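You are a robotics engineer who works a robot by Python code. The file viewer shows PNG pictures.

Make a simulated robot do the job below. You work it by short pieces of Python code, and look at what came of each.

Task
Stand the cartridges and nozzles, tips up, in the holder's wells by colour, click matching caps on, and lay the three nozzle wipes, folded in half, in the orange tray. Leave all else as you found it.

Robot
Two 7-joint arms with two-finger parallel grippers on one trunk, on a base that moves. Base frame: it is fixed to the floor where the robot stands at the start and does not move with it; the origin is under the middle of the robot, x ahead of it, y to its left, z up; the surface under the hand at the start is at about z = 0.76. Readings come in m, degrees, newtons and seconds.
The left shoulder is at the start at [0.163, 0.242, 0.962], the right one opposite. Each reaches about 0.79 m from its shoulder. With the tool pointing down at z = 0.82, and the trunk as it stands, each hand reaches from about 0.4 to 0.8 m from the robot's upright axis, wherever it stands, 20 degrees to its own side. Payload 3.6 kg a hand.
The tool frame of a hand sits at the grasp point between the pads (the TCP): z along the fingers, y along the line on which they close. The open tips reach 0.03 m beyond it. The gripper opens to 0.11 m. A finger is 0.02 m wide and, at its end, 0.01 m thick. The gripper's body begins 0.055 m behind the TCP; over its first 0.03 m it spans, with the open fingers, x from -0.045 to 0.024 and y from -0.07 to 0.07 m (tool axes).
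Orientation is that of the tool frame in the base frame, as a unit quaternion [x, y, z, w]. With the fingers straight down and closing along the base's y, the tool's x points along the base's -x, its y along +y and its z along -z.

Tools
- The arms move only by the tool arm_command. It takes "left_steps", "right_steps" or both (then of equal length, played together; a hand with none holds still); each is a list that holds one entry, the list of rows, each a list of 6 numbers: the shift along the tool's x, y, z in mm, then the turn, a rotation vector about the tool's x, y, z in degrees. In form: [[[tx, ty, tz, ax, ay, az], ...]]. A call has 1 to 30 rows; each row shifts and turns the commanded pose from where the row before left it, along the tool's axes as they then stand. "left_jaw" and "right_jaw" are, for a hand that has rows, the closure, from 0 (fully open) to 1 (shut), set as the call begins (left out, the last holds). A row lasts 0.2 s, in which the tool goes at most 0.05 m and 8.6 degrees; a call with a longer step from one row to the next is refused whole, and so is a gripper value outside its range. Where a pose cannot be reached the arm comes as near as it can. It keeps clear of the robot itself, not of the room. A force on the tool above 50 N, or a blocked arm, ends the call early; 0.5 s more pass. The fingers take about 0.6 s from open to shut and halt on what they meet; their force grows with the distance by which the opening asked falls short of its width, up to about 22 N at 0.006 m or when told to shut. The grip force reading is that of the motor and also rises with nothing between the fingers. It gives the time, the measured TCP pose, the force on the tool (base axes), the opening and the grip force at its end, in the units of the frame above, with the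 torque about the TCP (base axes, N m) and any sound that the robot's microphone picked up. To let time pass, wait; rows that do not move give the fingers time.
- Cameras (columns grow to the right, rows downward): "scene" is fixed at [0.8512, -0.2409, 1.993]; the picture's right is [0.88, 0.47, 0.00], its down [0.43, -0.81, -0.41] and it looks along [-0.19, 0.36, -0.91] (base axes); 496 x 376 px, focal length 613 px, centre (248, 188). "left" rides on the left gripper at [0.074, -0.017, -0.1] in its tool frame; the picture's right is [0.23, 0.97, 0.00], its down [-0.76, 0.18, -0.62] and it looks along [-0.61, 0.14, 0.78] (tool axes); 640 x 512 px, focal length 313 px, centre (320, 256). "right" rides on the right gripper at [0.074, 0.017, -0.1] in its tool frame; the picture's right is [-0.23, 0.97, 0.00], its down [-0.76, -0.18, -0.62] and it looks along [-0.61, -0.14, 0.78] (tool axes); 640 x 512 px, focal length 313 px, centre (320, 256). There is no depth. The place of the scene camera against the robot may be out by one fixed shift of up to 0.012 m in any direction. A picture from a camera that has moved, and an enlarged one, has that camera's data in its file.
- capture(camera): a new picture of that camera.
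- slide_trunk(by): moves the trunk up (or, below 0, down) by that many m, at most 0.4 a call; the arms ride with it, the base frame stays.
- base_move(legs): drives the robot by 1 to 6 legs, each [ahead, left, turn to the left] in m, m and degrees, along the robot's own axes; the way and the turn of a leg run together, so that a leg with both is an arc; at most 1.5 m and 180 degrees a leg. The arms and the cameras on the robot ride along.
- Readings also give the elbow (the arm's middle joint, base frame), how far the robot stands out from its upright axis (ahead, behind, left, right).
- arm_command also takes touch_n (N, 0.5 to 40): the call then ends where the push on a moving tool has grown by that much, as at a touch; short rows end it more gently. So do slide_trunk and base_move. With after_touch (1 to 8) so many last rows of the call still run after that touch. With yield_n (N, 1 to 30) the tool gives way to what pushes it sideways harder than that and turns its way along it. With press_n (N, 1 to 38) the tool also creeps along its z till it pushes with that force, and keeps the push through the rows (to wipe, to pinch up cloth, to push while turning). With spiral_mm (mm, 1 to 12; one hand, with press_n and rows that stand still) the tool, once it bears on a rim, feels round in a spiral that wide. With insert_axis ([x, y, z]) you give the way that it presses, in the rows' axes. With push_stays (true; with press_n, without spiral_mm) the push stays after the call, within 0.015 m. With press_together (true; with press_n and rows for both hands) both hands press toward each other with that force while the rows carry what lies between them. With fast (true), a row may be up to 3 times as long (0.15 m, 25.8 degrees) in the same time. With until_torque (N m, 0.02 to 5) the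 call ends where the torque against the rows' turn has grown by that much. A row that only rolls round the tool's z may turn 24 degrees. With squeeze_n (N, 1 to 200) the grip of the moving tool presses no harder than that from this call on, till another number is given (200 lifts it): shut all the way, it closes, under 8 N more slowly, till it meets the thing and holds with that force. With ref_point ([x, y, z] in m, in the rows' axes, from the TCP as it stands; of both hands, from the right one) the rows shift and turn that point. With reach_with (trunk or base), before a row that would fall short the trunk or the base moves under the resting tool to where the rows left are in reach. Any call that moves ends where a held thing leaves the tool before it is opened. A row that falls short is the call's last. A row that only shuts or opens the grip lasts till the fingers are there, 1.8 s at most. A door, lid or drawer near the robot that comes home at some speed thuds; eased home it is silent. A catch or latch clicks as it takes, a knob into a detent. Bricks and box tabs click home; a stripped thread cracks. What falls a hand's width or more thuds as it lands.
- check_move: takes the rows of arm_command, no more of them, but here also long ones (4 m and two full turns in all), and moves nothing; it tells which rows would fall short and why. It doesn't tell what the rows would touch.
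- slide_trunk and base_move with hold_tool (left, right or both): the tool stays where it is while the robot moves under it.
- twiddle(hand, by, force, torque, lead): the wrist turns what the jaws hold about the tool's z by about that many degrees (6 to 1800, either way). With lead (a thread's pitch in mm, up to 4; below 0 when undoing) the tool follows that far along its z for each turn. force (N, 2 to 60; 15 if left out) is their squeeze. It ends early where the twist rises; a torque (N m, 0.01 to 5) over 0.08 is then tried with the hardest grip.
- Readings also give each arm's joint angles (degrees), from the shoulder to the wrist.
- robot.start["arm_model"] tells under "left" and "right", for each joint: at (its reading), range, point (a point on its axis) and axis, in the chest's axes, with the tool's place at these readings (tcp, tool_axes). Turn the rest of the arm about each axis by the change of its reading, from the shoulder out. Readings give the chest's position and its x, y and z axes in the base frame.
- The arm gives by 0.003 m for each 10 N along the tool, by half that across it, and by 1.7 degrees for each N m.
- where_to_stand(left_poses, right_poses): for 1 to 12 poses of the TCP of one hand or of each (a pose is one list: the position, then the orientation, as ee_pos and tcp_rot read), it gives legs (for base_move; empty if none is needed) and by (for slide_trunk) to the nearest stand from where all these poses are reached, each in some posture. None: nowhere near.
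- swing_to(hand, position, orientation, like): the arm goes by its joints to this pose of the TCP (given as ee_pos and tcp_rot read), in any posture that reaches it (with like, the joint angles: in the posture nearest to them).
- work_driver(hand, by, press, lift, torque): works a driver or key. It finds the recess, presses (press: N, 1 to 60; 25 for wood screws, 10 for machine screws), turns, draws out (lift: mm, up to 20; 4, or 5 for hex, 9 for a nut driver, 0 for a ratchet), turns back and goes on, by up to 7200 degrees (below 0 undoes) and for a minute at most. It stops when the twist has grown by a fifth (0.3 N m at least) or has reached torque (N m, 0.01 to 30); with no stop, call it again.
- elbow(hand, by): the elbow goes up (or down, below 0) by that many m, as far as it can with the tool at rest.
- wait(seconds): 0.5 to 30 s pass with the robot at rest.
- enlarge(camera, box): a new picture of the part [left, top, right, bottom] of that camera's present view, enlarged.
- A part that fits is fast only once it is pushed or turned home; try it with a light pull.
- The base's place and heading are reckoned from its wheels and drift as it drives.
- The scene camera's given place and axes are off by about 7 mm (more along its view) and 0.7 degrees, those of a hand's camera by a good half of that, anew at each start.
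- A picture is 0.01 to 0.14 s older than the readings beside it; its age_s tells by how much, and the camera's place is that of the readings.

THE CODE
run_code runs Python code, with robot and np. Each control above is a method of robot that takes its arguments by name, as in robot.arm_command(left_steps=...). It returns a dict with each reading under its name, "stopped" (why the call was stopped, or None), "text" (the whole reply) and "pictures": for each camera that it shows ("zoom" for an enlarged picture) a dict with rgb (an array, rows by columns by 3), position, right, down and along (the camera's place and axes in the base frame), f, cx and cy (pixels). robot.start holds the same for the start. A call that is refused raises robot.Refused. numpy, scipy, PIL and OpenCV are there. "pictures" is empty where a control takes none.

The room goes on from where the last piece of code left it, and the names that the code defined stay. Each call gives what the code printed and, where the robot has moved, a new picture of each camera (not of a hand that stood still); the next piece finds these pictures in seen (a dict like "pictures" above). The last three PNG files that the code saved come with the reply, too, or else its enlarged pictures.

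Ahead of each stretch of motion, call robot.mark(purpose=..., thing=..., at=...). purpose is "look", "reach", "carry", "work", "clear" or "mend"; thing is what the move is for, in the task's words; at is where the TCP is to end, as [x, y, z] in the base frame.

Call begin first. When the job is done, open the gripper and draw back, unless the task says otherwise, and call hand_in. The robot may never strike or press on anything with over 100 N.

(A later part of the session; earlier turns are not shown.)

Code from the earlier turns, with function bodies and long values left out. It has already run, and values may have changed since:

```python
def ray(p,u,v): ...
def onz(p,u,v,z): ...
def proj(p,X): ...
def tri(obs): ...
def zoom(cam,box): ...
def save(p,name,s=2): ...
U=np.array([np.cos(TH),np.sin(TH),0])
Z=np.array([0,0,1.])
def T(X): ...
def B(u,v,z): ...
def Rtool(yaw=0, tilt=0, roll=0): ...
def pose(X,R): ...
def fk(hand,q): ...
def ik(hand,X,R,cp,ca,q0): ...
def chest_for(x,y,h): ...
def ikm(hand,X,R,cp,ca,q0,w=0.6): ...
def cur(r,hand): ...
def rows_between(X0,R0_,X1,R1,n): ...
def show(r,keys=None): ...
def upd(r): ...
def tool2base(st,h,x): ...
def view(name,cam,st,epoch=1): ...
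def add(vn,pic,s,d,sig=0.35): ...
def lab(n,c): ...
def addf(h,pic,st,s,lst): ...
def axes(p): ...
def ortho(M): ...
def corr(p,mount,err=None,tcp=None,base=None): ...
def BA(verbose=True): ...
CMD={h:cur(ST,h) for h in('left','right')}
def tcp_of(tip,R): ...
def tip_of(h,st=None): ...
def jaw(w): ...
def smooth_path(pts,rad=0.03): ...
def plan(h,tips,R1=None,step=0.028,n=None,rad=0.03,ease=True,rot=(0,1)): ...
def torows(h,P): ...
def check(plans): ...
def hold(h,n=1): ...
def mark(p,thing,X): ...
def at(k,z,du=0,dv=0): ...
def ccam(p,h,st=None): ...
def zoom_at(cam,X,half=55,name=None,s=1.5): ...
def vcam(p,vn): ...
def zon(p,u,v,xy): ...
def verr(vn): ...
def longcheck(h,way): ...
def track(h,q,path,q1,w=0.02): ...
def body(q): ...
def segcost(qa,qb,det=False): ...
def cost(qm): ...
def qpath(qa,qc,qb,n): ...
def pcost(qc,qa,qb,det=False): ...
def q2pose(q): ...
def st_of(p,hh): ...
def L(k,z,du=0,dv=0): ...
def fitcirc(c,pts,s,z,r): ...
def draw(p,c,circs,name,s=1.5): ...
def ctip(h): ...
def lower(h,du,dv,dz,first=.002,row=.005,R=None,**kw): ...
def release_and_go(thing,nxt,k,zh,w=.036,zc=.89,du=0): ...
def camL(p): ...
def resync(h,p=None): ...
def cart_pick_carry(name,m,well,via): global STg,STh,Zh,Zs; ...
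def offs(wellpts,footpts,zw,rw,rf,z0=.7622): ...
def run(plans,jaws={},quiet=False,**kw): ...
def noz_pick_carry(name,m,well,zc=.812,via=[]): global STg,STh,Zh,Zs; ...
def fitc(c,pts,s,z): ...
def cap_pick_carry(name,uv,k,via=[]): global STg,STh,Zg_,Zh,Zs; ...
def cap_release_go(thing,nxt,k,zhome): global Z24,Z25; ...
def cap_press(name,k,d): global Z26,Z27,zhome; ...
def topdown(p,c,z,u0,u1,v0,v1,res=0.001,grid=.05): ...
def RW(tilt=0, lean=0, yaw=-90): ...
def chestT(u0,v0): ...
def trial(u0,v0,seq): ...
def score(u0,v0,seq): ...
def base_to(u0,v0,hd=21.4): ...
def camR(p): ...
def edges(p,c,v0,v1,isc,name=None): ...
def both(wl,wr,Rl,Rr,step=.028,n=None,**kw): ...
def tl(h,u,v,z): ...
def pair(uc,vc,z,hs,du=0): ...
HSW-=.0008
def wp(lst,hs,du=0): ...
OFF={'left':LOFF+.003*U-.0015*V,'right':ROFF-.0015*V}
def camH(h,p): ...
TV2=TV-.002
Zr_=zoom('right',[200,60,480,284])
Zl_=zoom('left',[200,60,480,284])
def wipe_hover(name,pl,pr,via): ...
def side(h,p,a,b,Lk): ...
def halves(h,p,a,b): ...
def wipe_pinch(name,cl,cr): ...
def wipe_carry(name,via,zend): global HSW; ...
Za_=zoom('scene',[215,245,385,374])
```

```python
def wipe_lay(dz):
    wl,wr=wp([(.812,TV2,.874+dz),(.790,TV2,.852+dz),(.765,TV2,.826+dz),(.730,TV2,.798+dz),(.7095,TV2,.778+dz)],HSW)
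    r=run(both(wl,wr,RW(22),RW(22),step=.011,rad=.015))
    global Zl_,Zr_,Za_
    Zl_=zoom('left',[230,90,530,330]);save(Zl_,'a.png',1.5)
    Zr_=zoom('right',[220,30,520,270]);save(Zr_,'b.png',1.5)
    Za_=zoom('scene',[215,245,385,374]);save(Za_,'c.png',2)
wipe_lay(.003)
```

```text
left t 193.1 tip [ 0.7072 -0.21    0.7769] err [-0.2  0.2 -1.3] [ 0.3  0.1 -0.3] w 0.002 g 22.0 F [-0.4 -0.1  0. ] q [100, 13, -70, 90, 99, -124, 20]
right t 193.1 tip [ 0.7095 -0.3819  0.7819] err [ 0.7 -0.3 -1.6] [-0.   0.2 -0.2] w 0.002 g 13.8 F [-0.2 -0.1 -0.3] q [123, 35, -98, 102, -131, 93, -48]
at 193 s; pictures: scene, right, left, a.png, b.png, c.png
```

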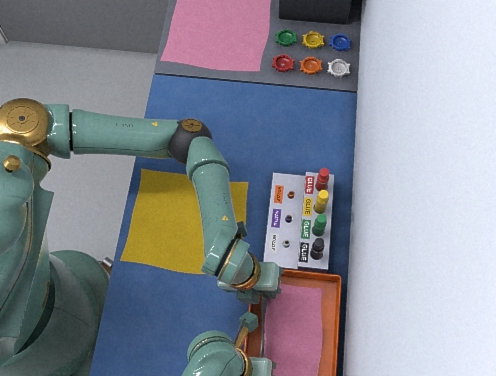

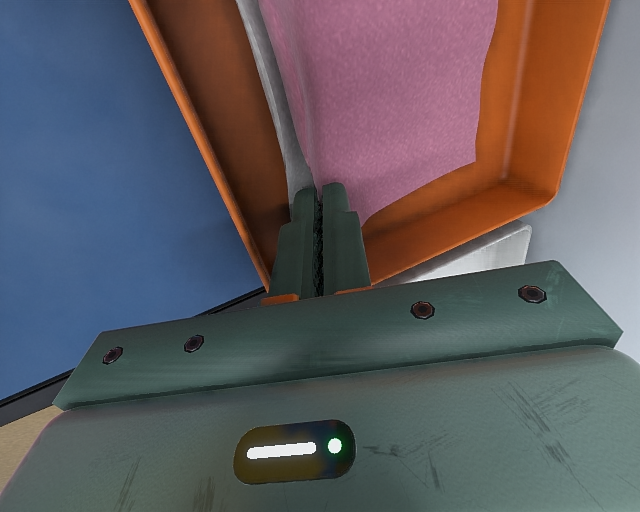

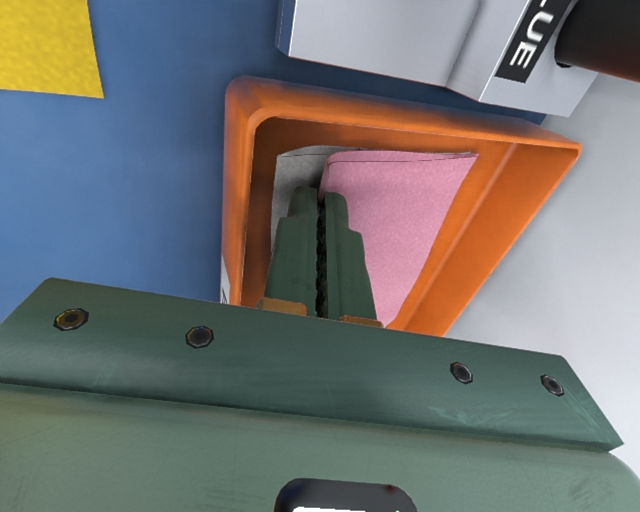

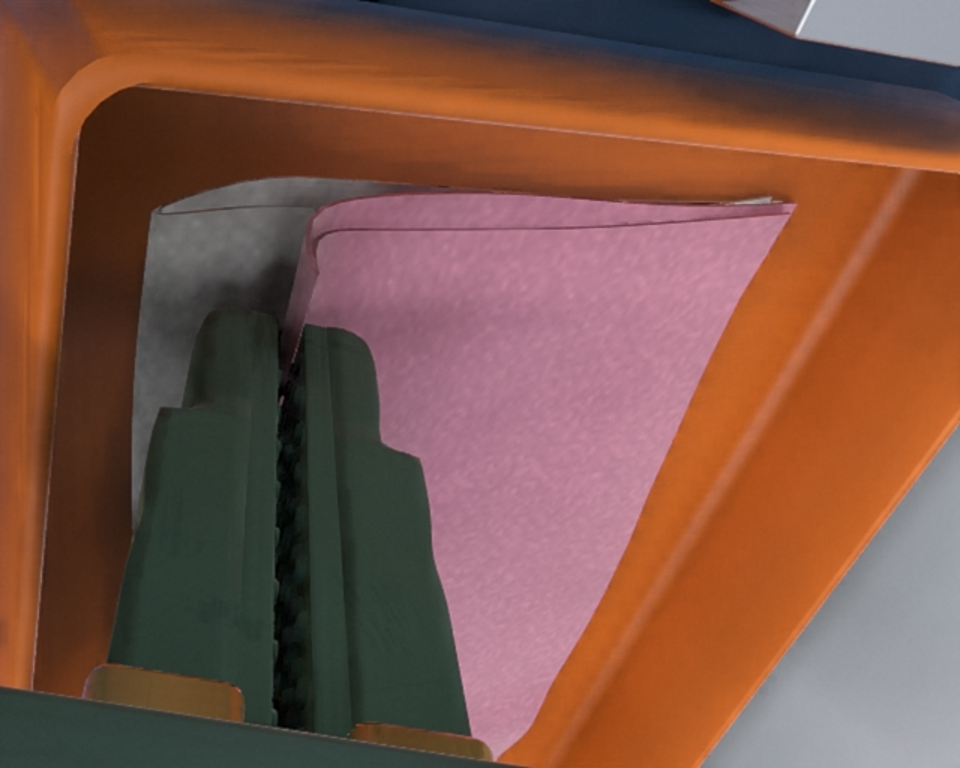

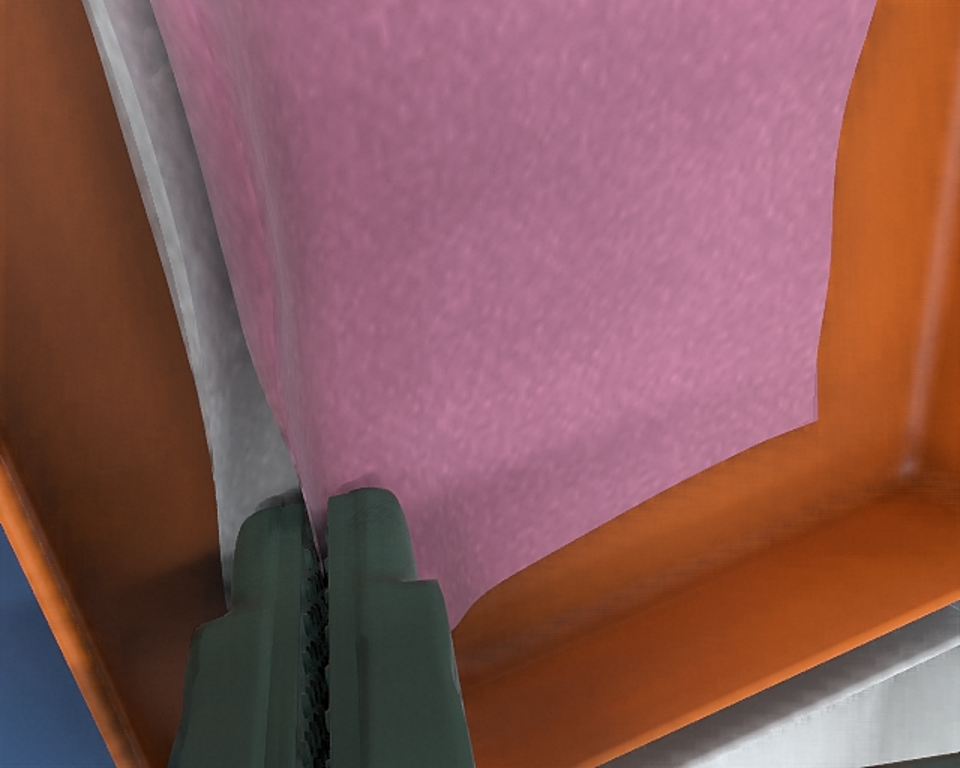

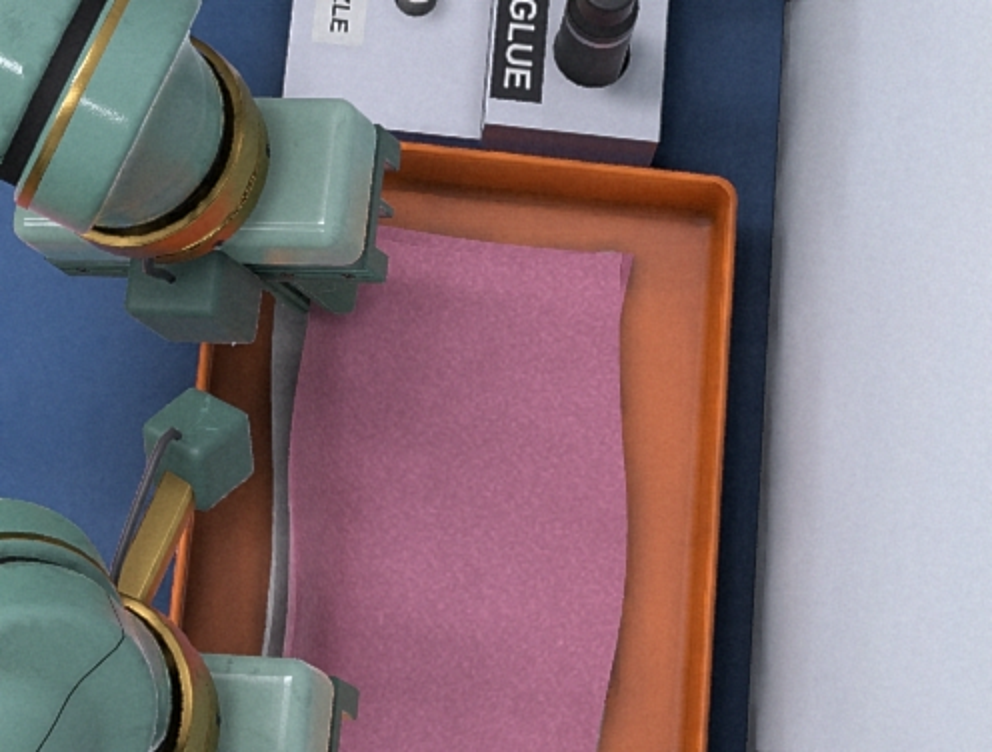

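```python
def wipe_release(name,dz,end=(.682,.84)):
    mark('clear',name,tcp_of(tl('left',end[0],TV2+HSW,end[1]),RW(20)))
    run({'left':hold('left'),'right':hold('right')},{'left':jaw(.014),'right':jaw(.014)},quiet=True)
    wl,wr=wp([(.700,TV2,.797+dz),(end[0],TV2,end[1])],HSW)
    return run(both(wl,wr,RW(20),RW(20),step=.016,rad=.015))
r=wipe_release('pink nozzle wipe',.003)
Zl_=zoom('left',[200,60,480,284]);save(Zl_,'a.png',1.5)
r=wipe_hover('yellow nozzle wipe',(.5143,.0104),(.5094,-.160),(.60,-.23,.85))
Za_=zoom('scene',[215,245,385,374]);save(Za_,'b.png',2)
```

```text
left t 195.2 tip [ 0.6798 -0.211   0.8355] err [-0.1 -0.6 -1.7] [-0.1  0.1 -0.3] w 0.014 g 0.2 F [-0.5 -0.2  0. ] q [109, 14, -70, 94, 114, -130, 29]
right t 195.2 tip [ 0.682  -0.3821  0.8412] err [ 0.7 -0.6 -1.4] [ 0.2  0.2 -0.2] w 0.014 g 0.1 F [-0.1  0.3 -0.4] q [130, 36, -96, 105, -125, 100, -51]
every row is in reach
left t 198.4 tip [0.5125 0.0136 0.7711] err [ 0.2  0.7 -1.1] [-0.  -0.2 -0.3] w 0.036 g 0.1 F [ 0.1 -0.4  0.1] q [99, 61, -68, 131, 136, -127, 22]
right t 198.4 tip [ 0.5095 -0.1592  0.7771] err [ 0.7  0.1 -0.5] [ 0.1  0.2 -0.2] w 0.036 g 0.0 F [-0.1  0.  -0.2] q [120, 0, -90, 98, -118, 108, -26]
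at 198 s; pictures: scene, right, left, a.png, b.png
```

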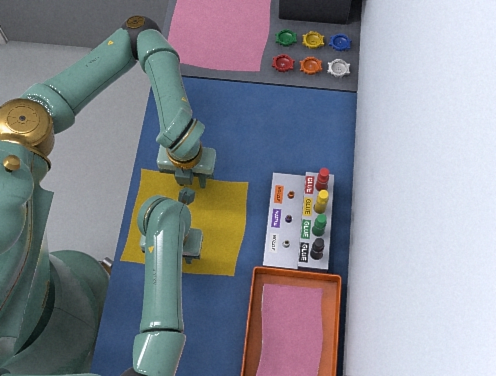

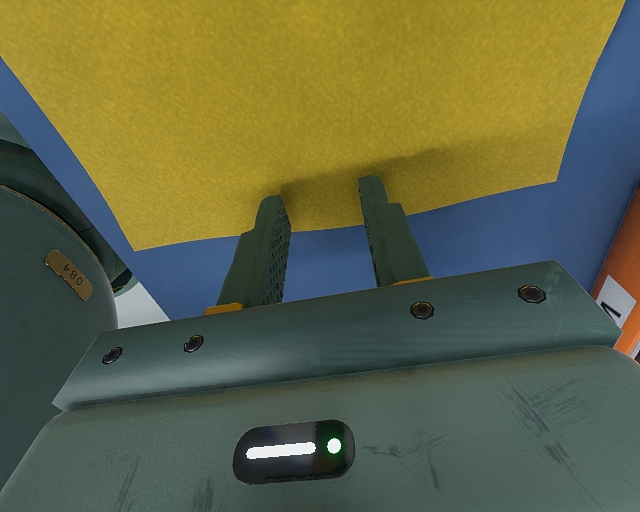

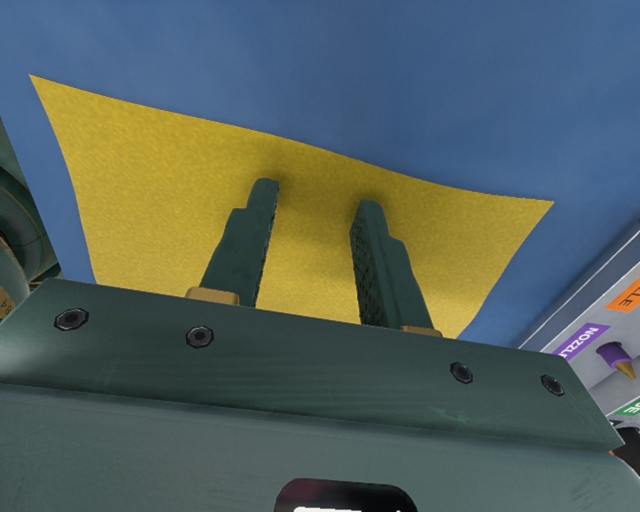

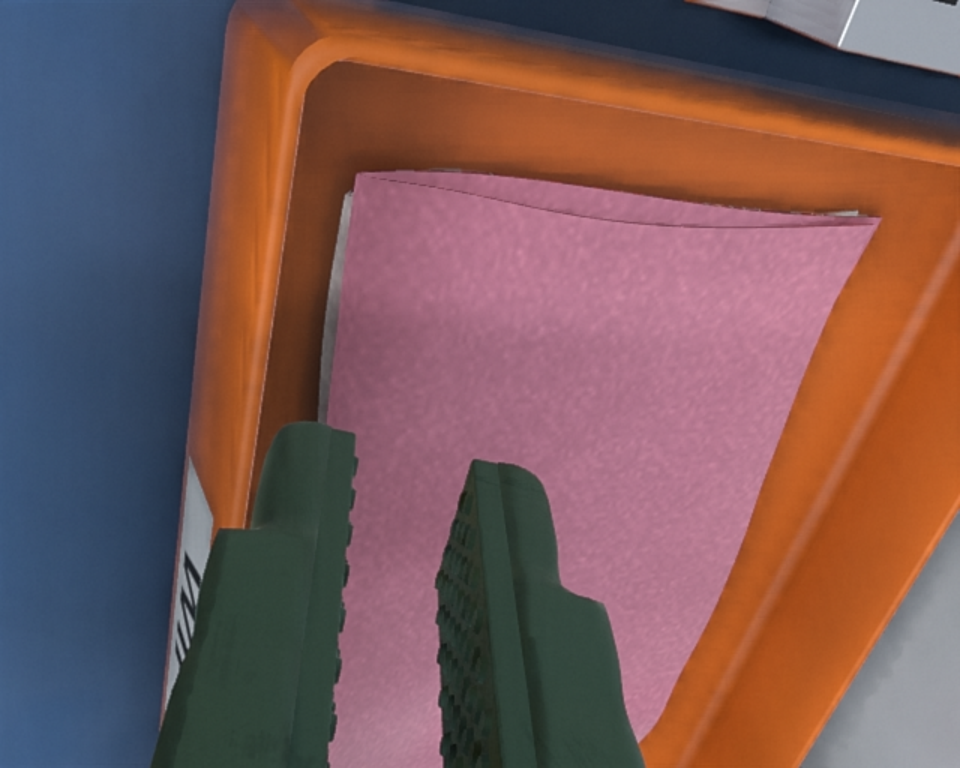

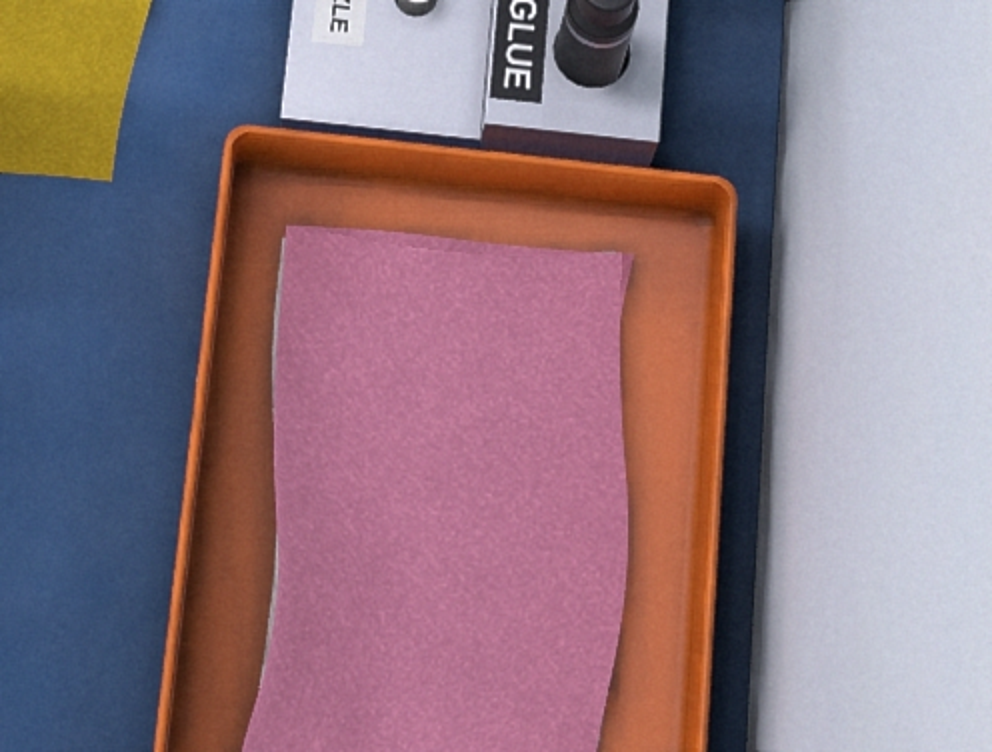

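```python
r=wipe_pinch('yellow nozzle wipe',[(29,74),(554,201)],[(134,251),(557,181)])
```

```text
left len 0.2378 z 0.7621 mid [0.5112 0.0376 0.762 ] tip [0.5127 0.0118 0.7737]
right len 0.2373 z 0.762 mid [ 0.5092 -0.1762  0.762 ] tip [ 0.5103 -0.16    0.7744]
[-0.0003 -0.0002 -0.0105] [-0.0006  0.0003 -0.0114]
left t 199.7 tip [0.513  0.0128 0.7614] err [ 1.   0.  -0.3] [-0.  -0.2 -0.3] w 0.036 g 0.1 F [ 0.1 -0.4 -0.1] q [97, 61, -67, 131, 134, -126, 22]
right t 199.7 tip [ 0.509  -0.1593  0.7651] err [ 0.9 -0.3 -1.1] [ 0.1  0.2 -0.2] w 0.036 g 0.1 F [0.2 0.  0.2] q [119, 0, -91, 98, -119, 107, -25]
left t 200.6 tip [0.5127 0.0135 0.7591] err [ 0.7  0.8 -2.6] [ 0.1 -0.1 -0.3] w 0.0357 g 0.1 F [ 0.9 -0.2  4.1] q [97, 61, -67, 131, 133, -126, 21]
right t 200.6 tip [ 0.5086 -0.159   0.7641] err [ 0.4 -0.  -2.1] [ 0.2 -0.  -0.2] w 0.036 g 0.0 F [-1.2 -0.6  4.6] q [119, 0, -91, 98, -119, 107, -25]
left t 206.6 tip [0.5125 0.0128 0.759 ] err [ 0.  -0.8 -0.1] [0.1 0.3 0. ] w 0.0022 g 7.4 F [-1.2 -1.2  4.1] q [97, 61, -68, 130, 134, -126, 21]
right t 206.6 tip [ 0.5083 -0.1586  0.7641] err [-0.4  0.4  0. ] [ 0.1 -0.1  0.2] w 0.002 g 21.8 F [1.2 1.8 3.6] q [119, 0, -91, 98, -119, 106, -24]
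at 207 s; pictures: scene, right, left
```

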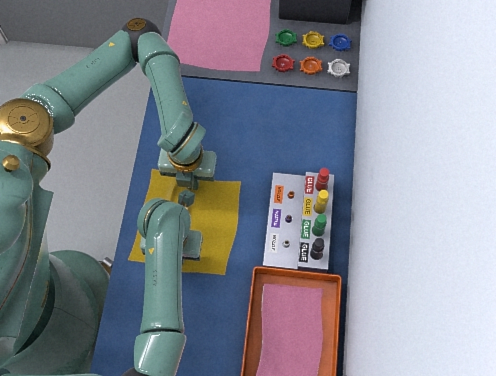

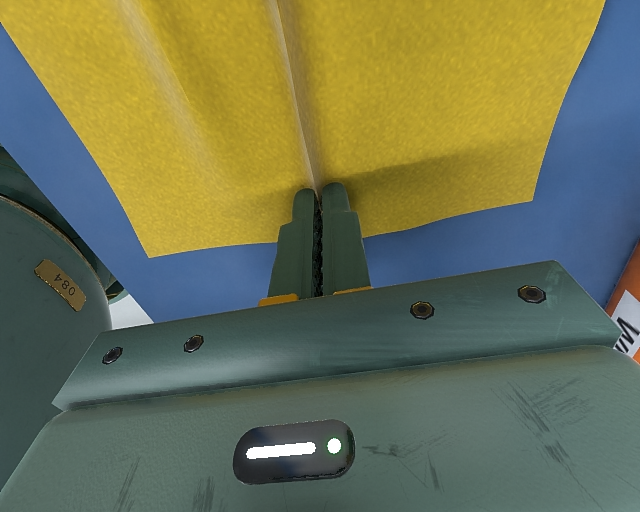

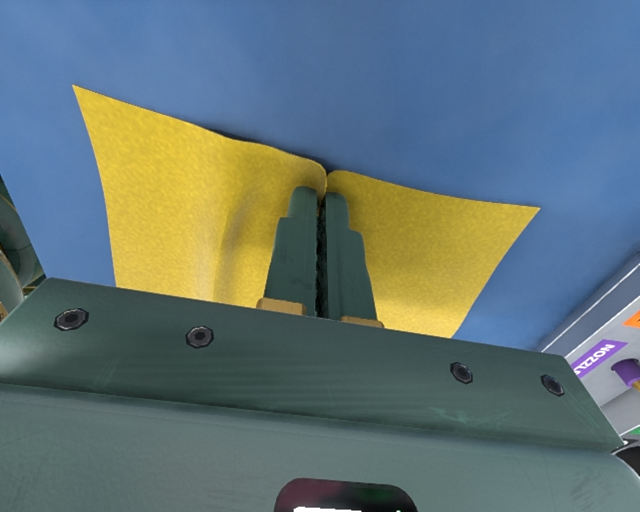

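```python
print(r['text'])
halves('left',seen['left'],(72,84),(541,207));halves('right',seen['right'],(149,258),(533,201))
Zl_=zoom('left',[150,90,410,298]);save(Zl_,'a.png',1.5)
Za_=zoom('scene',[115,155,265,283]);save(Za_,'b.png',2)
Zl2=zoom('left',[270,140,380,228]);save(Zl2,'c.png',1.5)
```

```text
time_s: 206.6
left_ee_pos: [0.4728, 0.1986, 0.789]
left_tcp_rot: [0.566, 0.824, -0.001, -0.002]
left_contact_force: [-0.7, -1.6, 4.1]
left_mean force: [-0.81, -1.37, 4.28]
left_torque: [0.03, 0.05, 0.0]
left_width: 0.0022
left_grip_force: 7.4
left_joint angles: [96.9, 61.1, -67.7, 130.5, 133.7, -126.3, 21.3]
left_elbow: [0.2552, 0.3801, 0.9251]
right_ee_pos: [0.5311, 0.0373, 0.7941]
right_tcp_rot: [0.564, 0.826, 0.002, -0.001]
right_contact_force: [0.5, 2.1, 3.6]
right_mean force: [0.36, 1.65, 3.93]
right_torque: [0.08, -0.05, 0.0]
right_width: 0.002
right_grip_force: 21.8
right_joint angles: [118.6, -0.5, -91.2, 98.2, -119.0, 106.5, -24.4]
right_elbow: [0.6529, -0.2262, 0.992]
left joints allow a turn about the tool's z of: [220.0, -160.0]
right joints allow a turn about the tool's z of: [220.0, -150.0]
trunk travel left (down, up): [-0.085, 0.678]
robot x, y, heading: [0.1369, -0.2137, 21.8]
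stands out: [0.54, 0.32, 0.57, 0.3]
chest position: [0.2695, -0.1556, 0.9718]
chest axes: [[0.8494, 0.3463, -0.3982], [-0.3775, 0.926, -0.0001], [0.3687, 0.1504, 0.9173]]
left near 0.0975 far 0.1019
right near 0.1023 far 0.1
at 207 s; pictures: a.png, b.png, c.png
```

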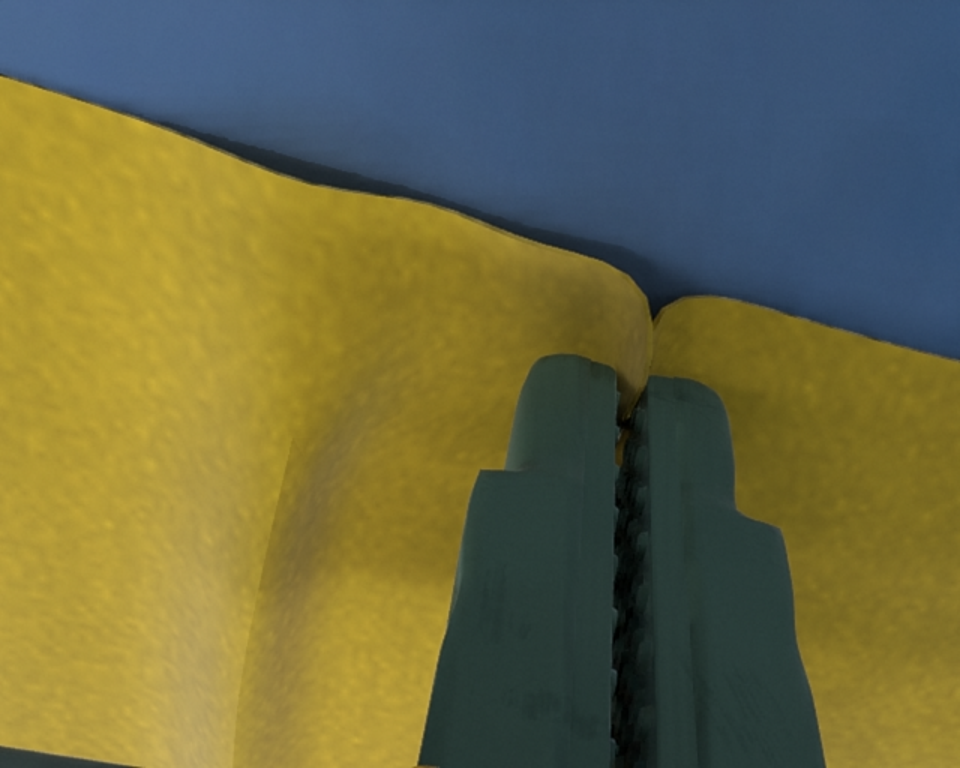

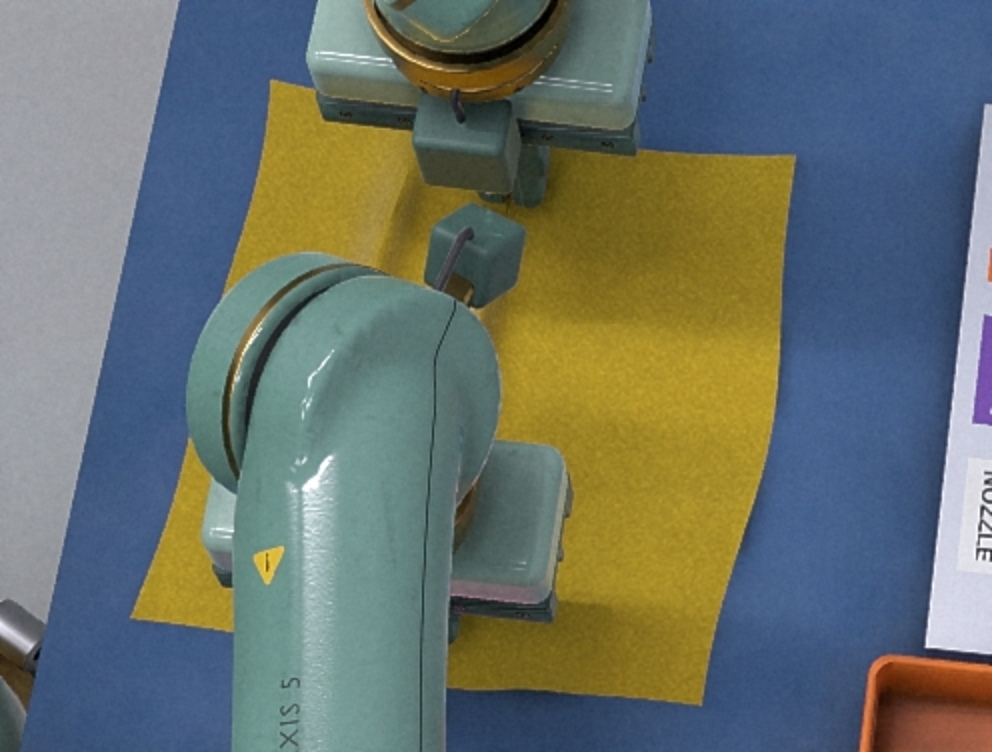

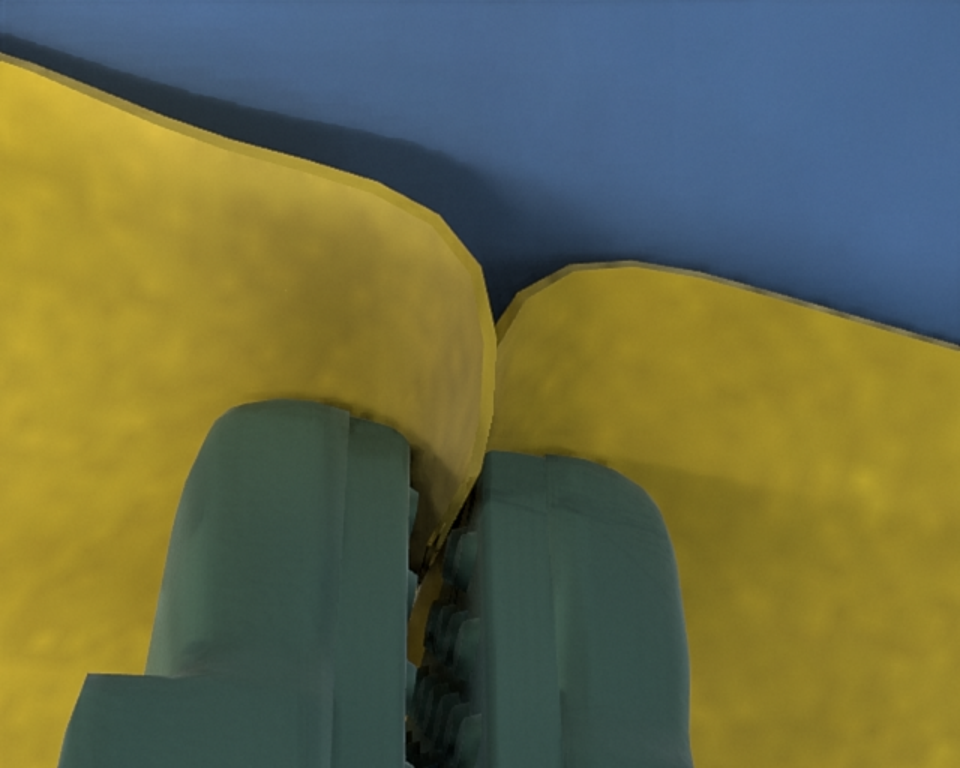

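```python
a=T(tip_of('left')+OFF['left']);b=T(tip_of('right')+OFF['right']);HSW=(a[1]-b[1])/2-.0008;uc,vc=(a[:2]+b[:2])/2
wl,wr=wp([(uc,vc,.86),(uc+.015,vc-.015,.905)],HSW)
wl[0]=wl[0]+(a[0]-uc)*U;wr[0]=wr[0]+(b[0]-uc)*U
PL=both(wl,wr,RW(8),RW(8),step=.02,rot=(.5,1));check(PL)
mark('work','yellow nozzle wipe',tcp_of(wl[-1],RW(8)))
r=run(PL,{'left':1,'right':1})
Zl_=zoom('left',[220,70,420,230]);save(Zl_,'a.png',1.5)
Za_=zoom('scene',[135,145,285,273]);save(Za_,'b.png',2)
```

```text
every row is in reach
left t 209.0 tip [ 0.524  -0.0026  0.901 ] err [-0.8  0.3 -1.2] [ 0.1 -0.1  0.2] w 0.0022 g 8.0 F [ 0.  -1.1 -0.2] q [128, 57, -73, 126, 156, -134, 31]
right t 209.0 tip [ 0.527  -0.1723  0.9057] err [ 1.   0.7 -1.9] [-0.4  0.2 -0.1] w 0.002 g 22.2 F [-0.1  0.5 -0.2] q [138, 1, -85, 95, -112, 116, -33]
at 210 s; pictures: scene, right, left, a.png, b.png
```

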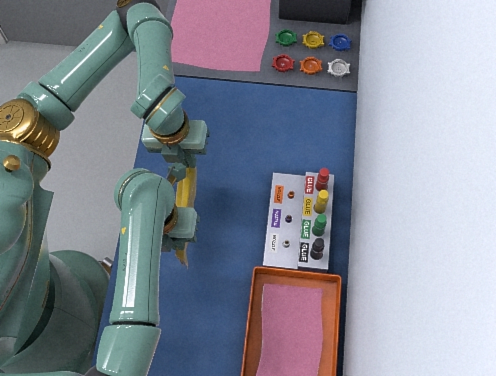

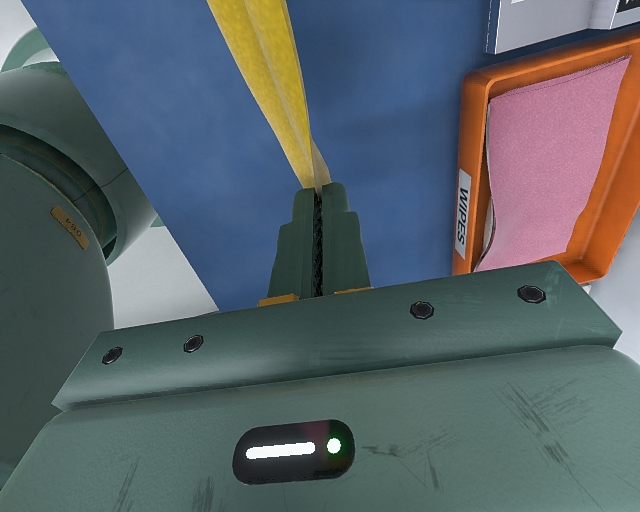

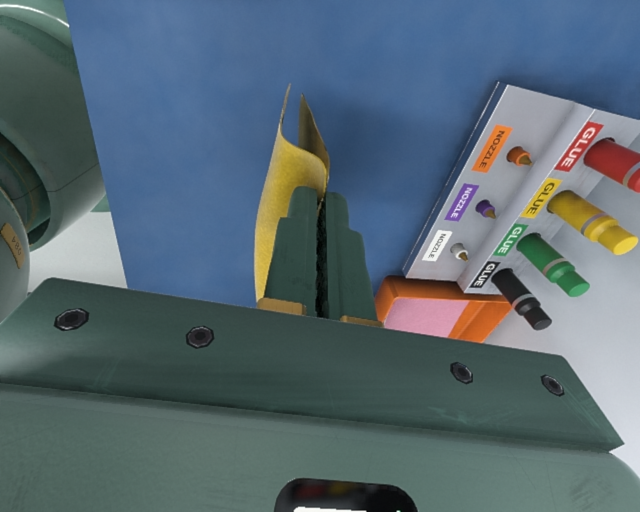

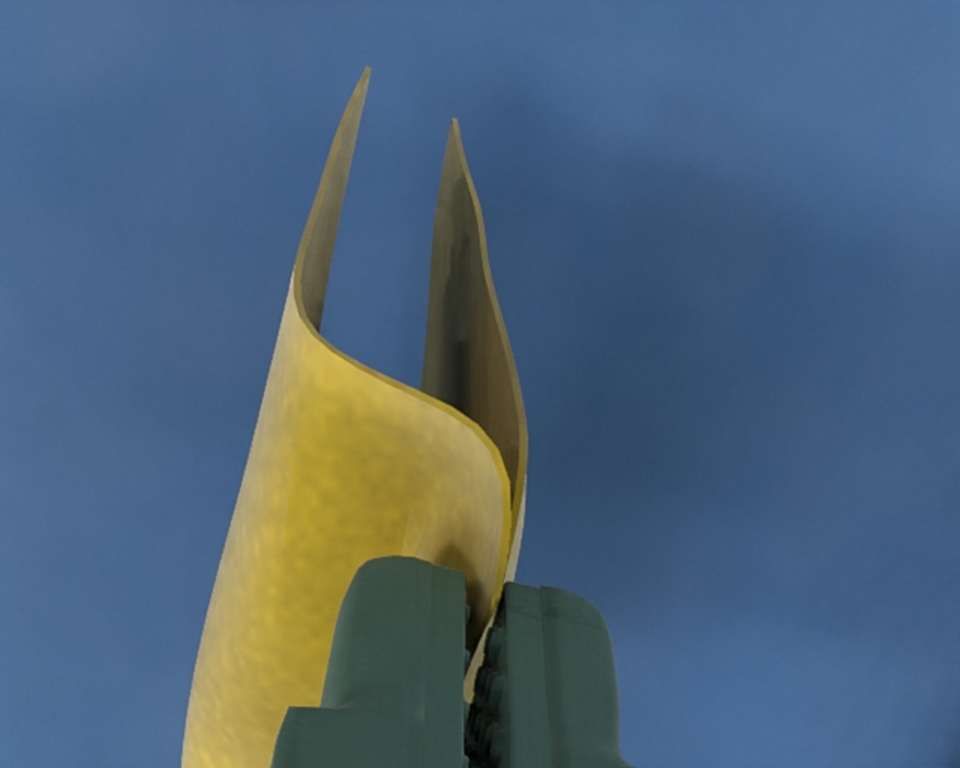

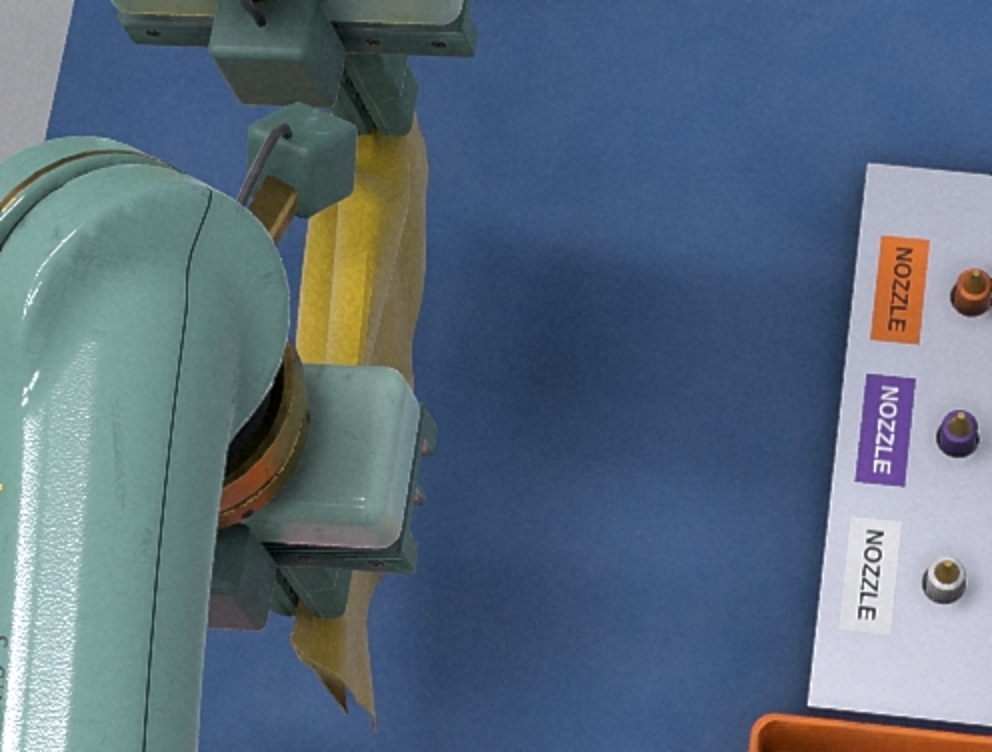

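```python
Zr_=zoom('right',[420,130,620,290]);save(Zr_,'a.png',1.5)
Zr2=zoom('right',[420,30,640,206]);save(Zr2,'b.png',1.5)
Za_=zoom('scene',[235,300,335,376]);save(Za_,'c.png',2)
```

```text
at 210 s; pictures: a.png, b.png, c.png
```

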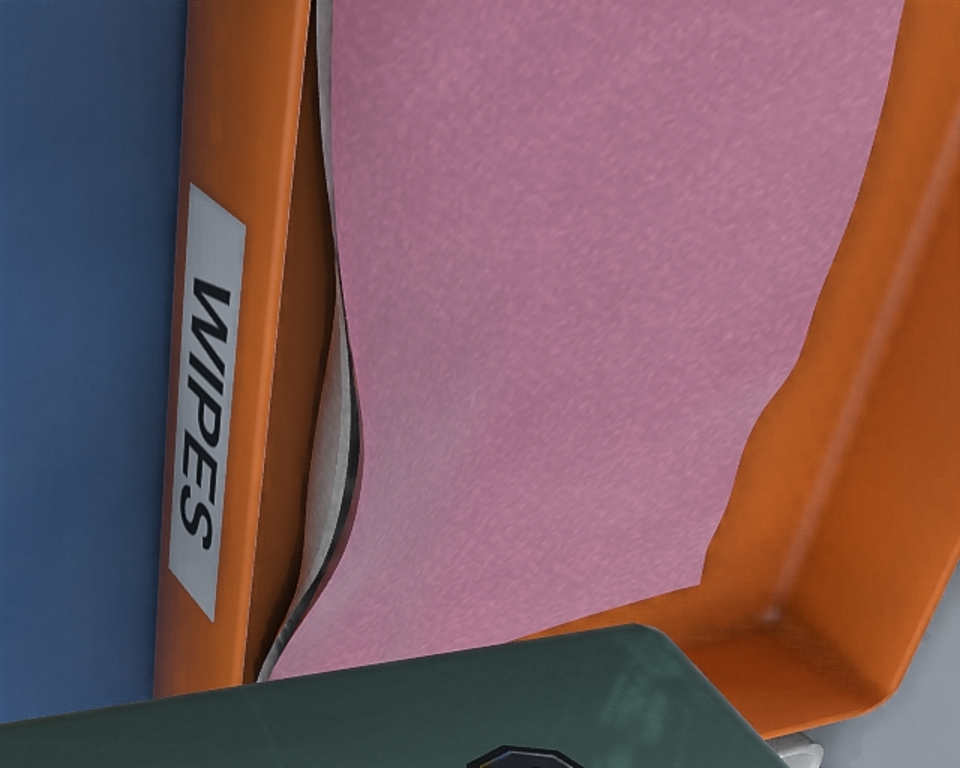

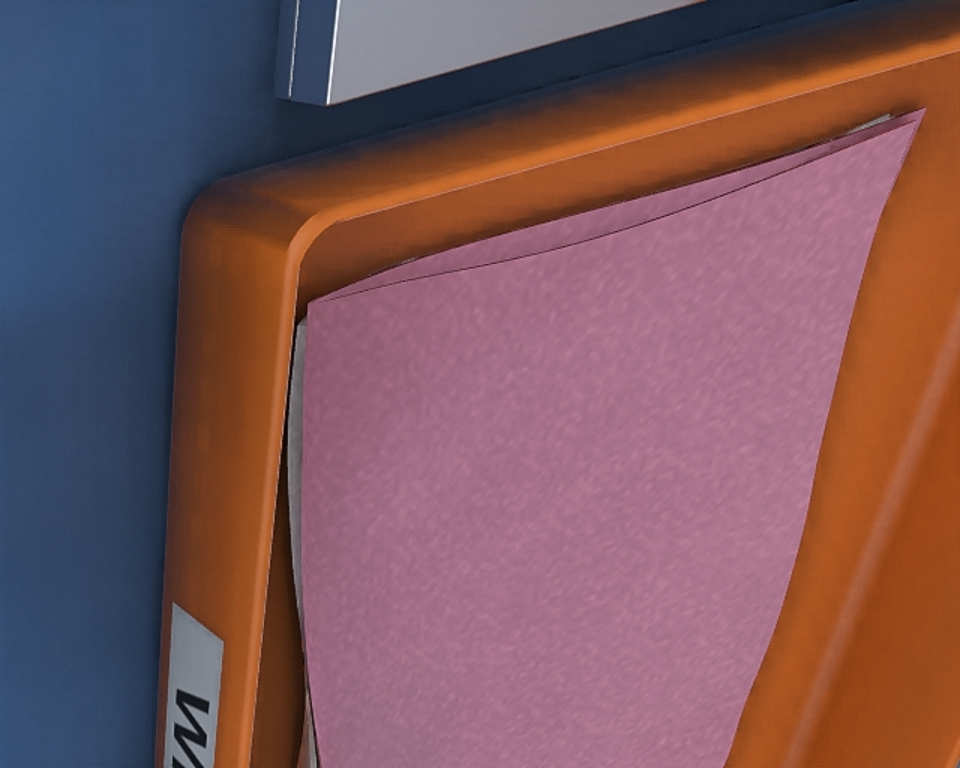

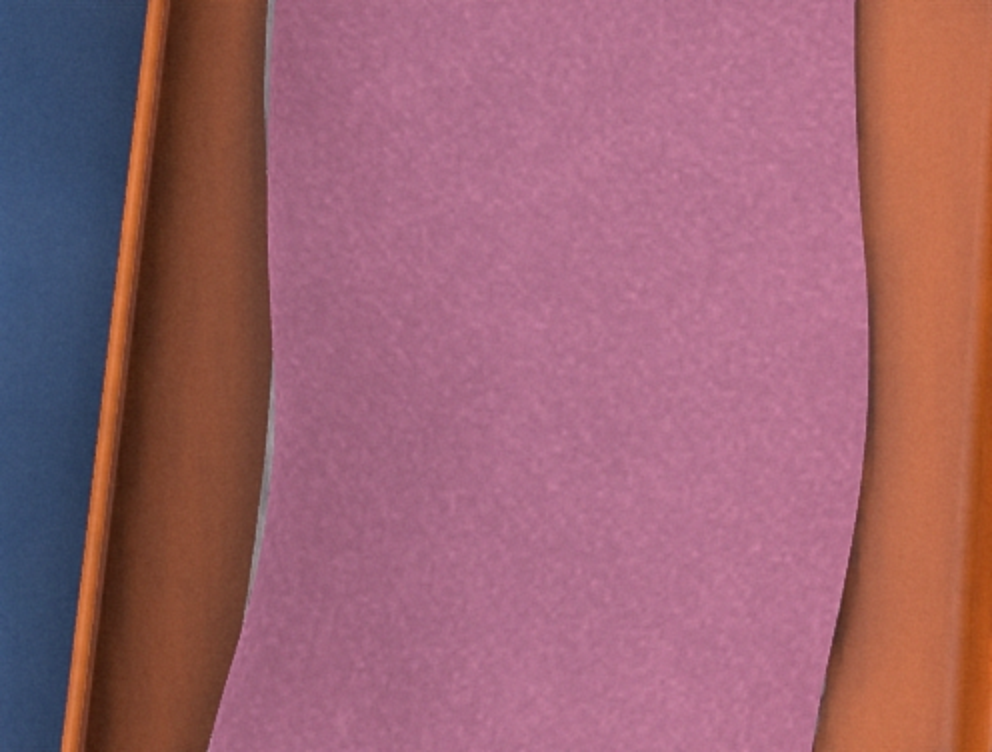

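```python
wl,wr=wp([(.585,TV2+.02,.928),(.72,TV2,.93),(.811,TV2,.898)],HSW)
PL=both(wl,wr,RW(22),RW(22),step=.022,rad=.06,rot=(0,.8));check(PL)
mark('carry','yellow nozzle wipe',tcp_of(tl('left',.71,TV2+HSW,.784),RW(22)))
r=run(PL)
Zl_=zoom('left',[200,50,420,226]);save(Zl_,'a.png',1.5)
Za_=zoom('scene',[215,245,385,374]);save(Za_,'b.png',2)
```

```text
every row is in reach
left t 214.7 tip [ 0.8088 -0.2103  0.8956] err [-0.1  0.8  0.4] [-0.1  0.   0.1] w 0.0022 g 7.7 F [-0.5 -1.4 -0.2] q [117, -2, -61, 47, 97, -119, -7]
right t 214.7 tip [ 0.8117 -0.3813  0.8973] err [ 1.4 -0.2 -3.2] [-0.5  0.3 -0. ] w 0.002 g 21.9 F [0.1 0.6 0. ] q [132, 20, -96, 63, -120, 99, -76]
at 215 s; pictures: scene, right, left, a.png, b.png
```

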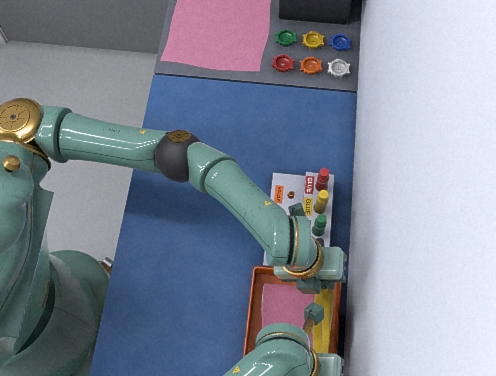

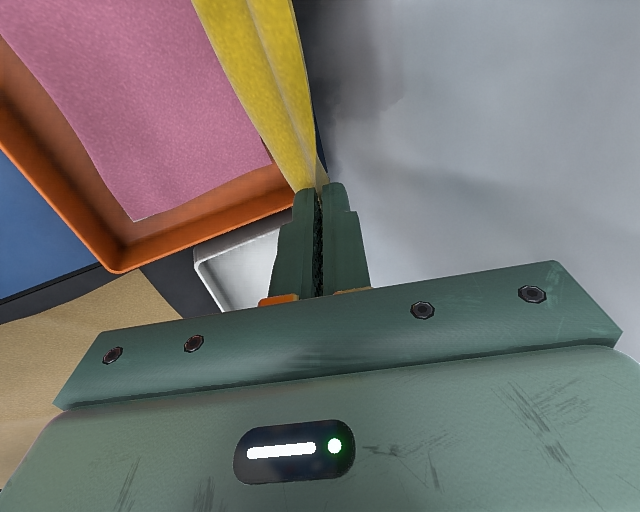

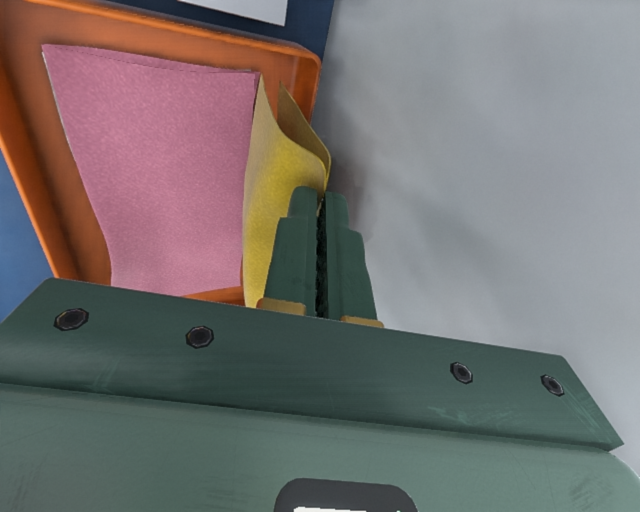

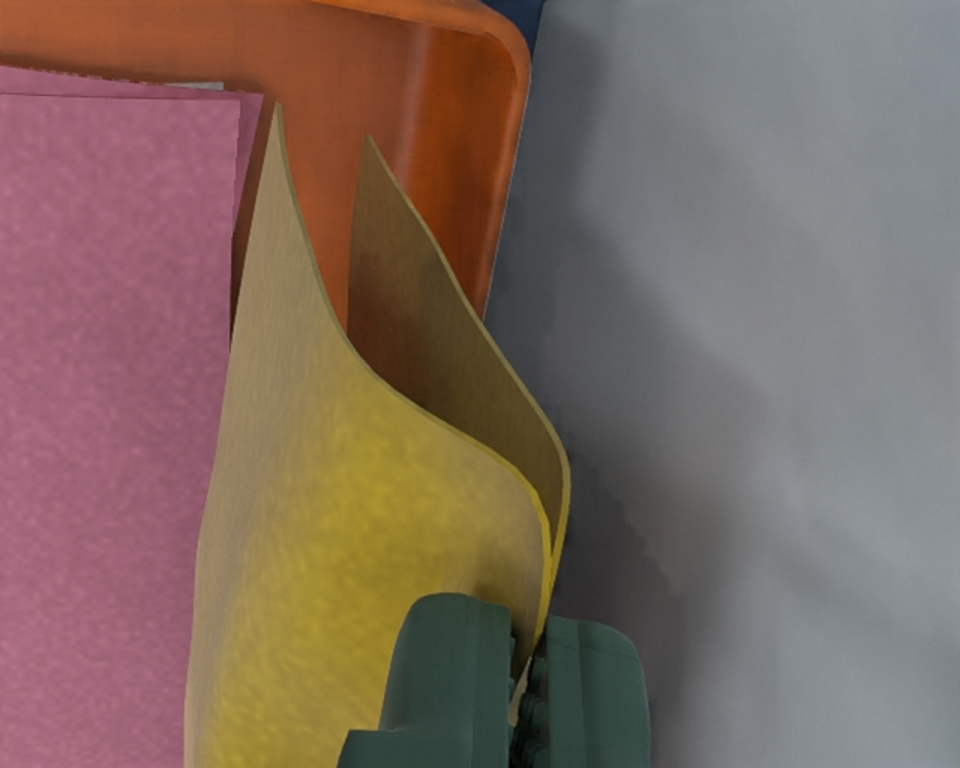

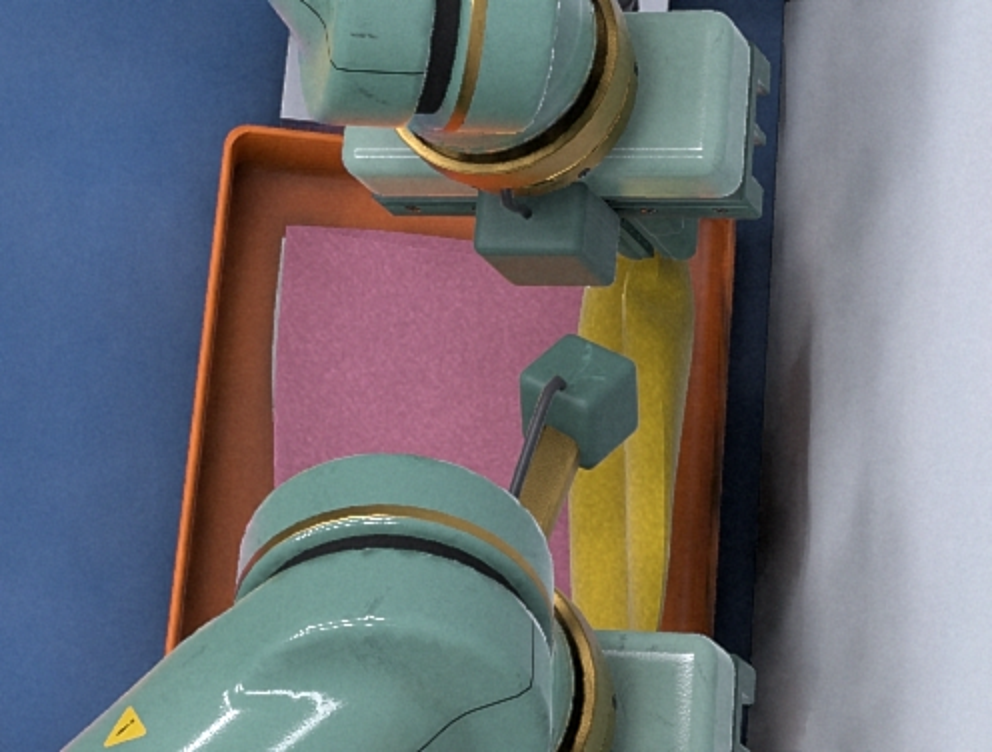

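```python
CMD['right']=(CMD['right'][0]-.0015*Z,CMD['right'][1])
dz=.005
wl,wr=wp([(.8155,TV2,.872+dz),(.793,TV2,.852+dz),(.762,TV2,.826+dz)],HSW)
r=run(both(wl,wr,RW(22),RW(22),step=.011,rad=.012))
Zl_=zoom('left',[240,70,420,214]);save(Zl_,'a.png',1.5)
Za_=zoom('scene',[215,245,385,374]);save(Za_,'b.png',2)
```

```text
left t 217.9 tip [ 0.7604 -0.2105  0.8281] err [ 0.3  0.4 -0.1] [ 0.  -0.2  0.2] w 0.0022 g 7.5 F [-0.7 -1.1 -0.4] q [107, 7, -66, 73, 99, -122, 9]
right t 217.9 tip [ 0.7625 -0.3813  0.8323] err [ 1.2 -0.5 -1.2] [-0.   0.4 -0.2] w 0.002 g 22.3 F [-0.1  0.7  0. ] q [127, 29, -96, 85, -125, 95, -60]
at 218 s; pictures: scene, right, left, a.png, b.png
```

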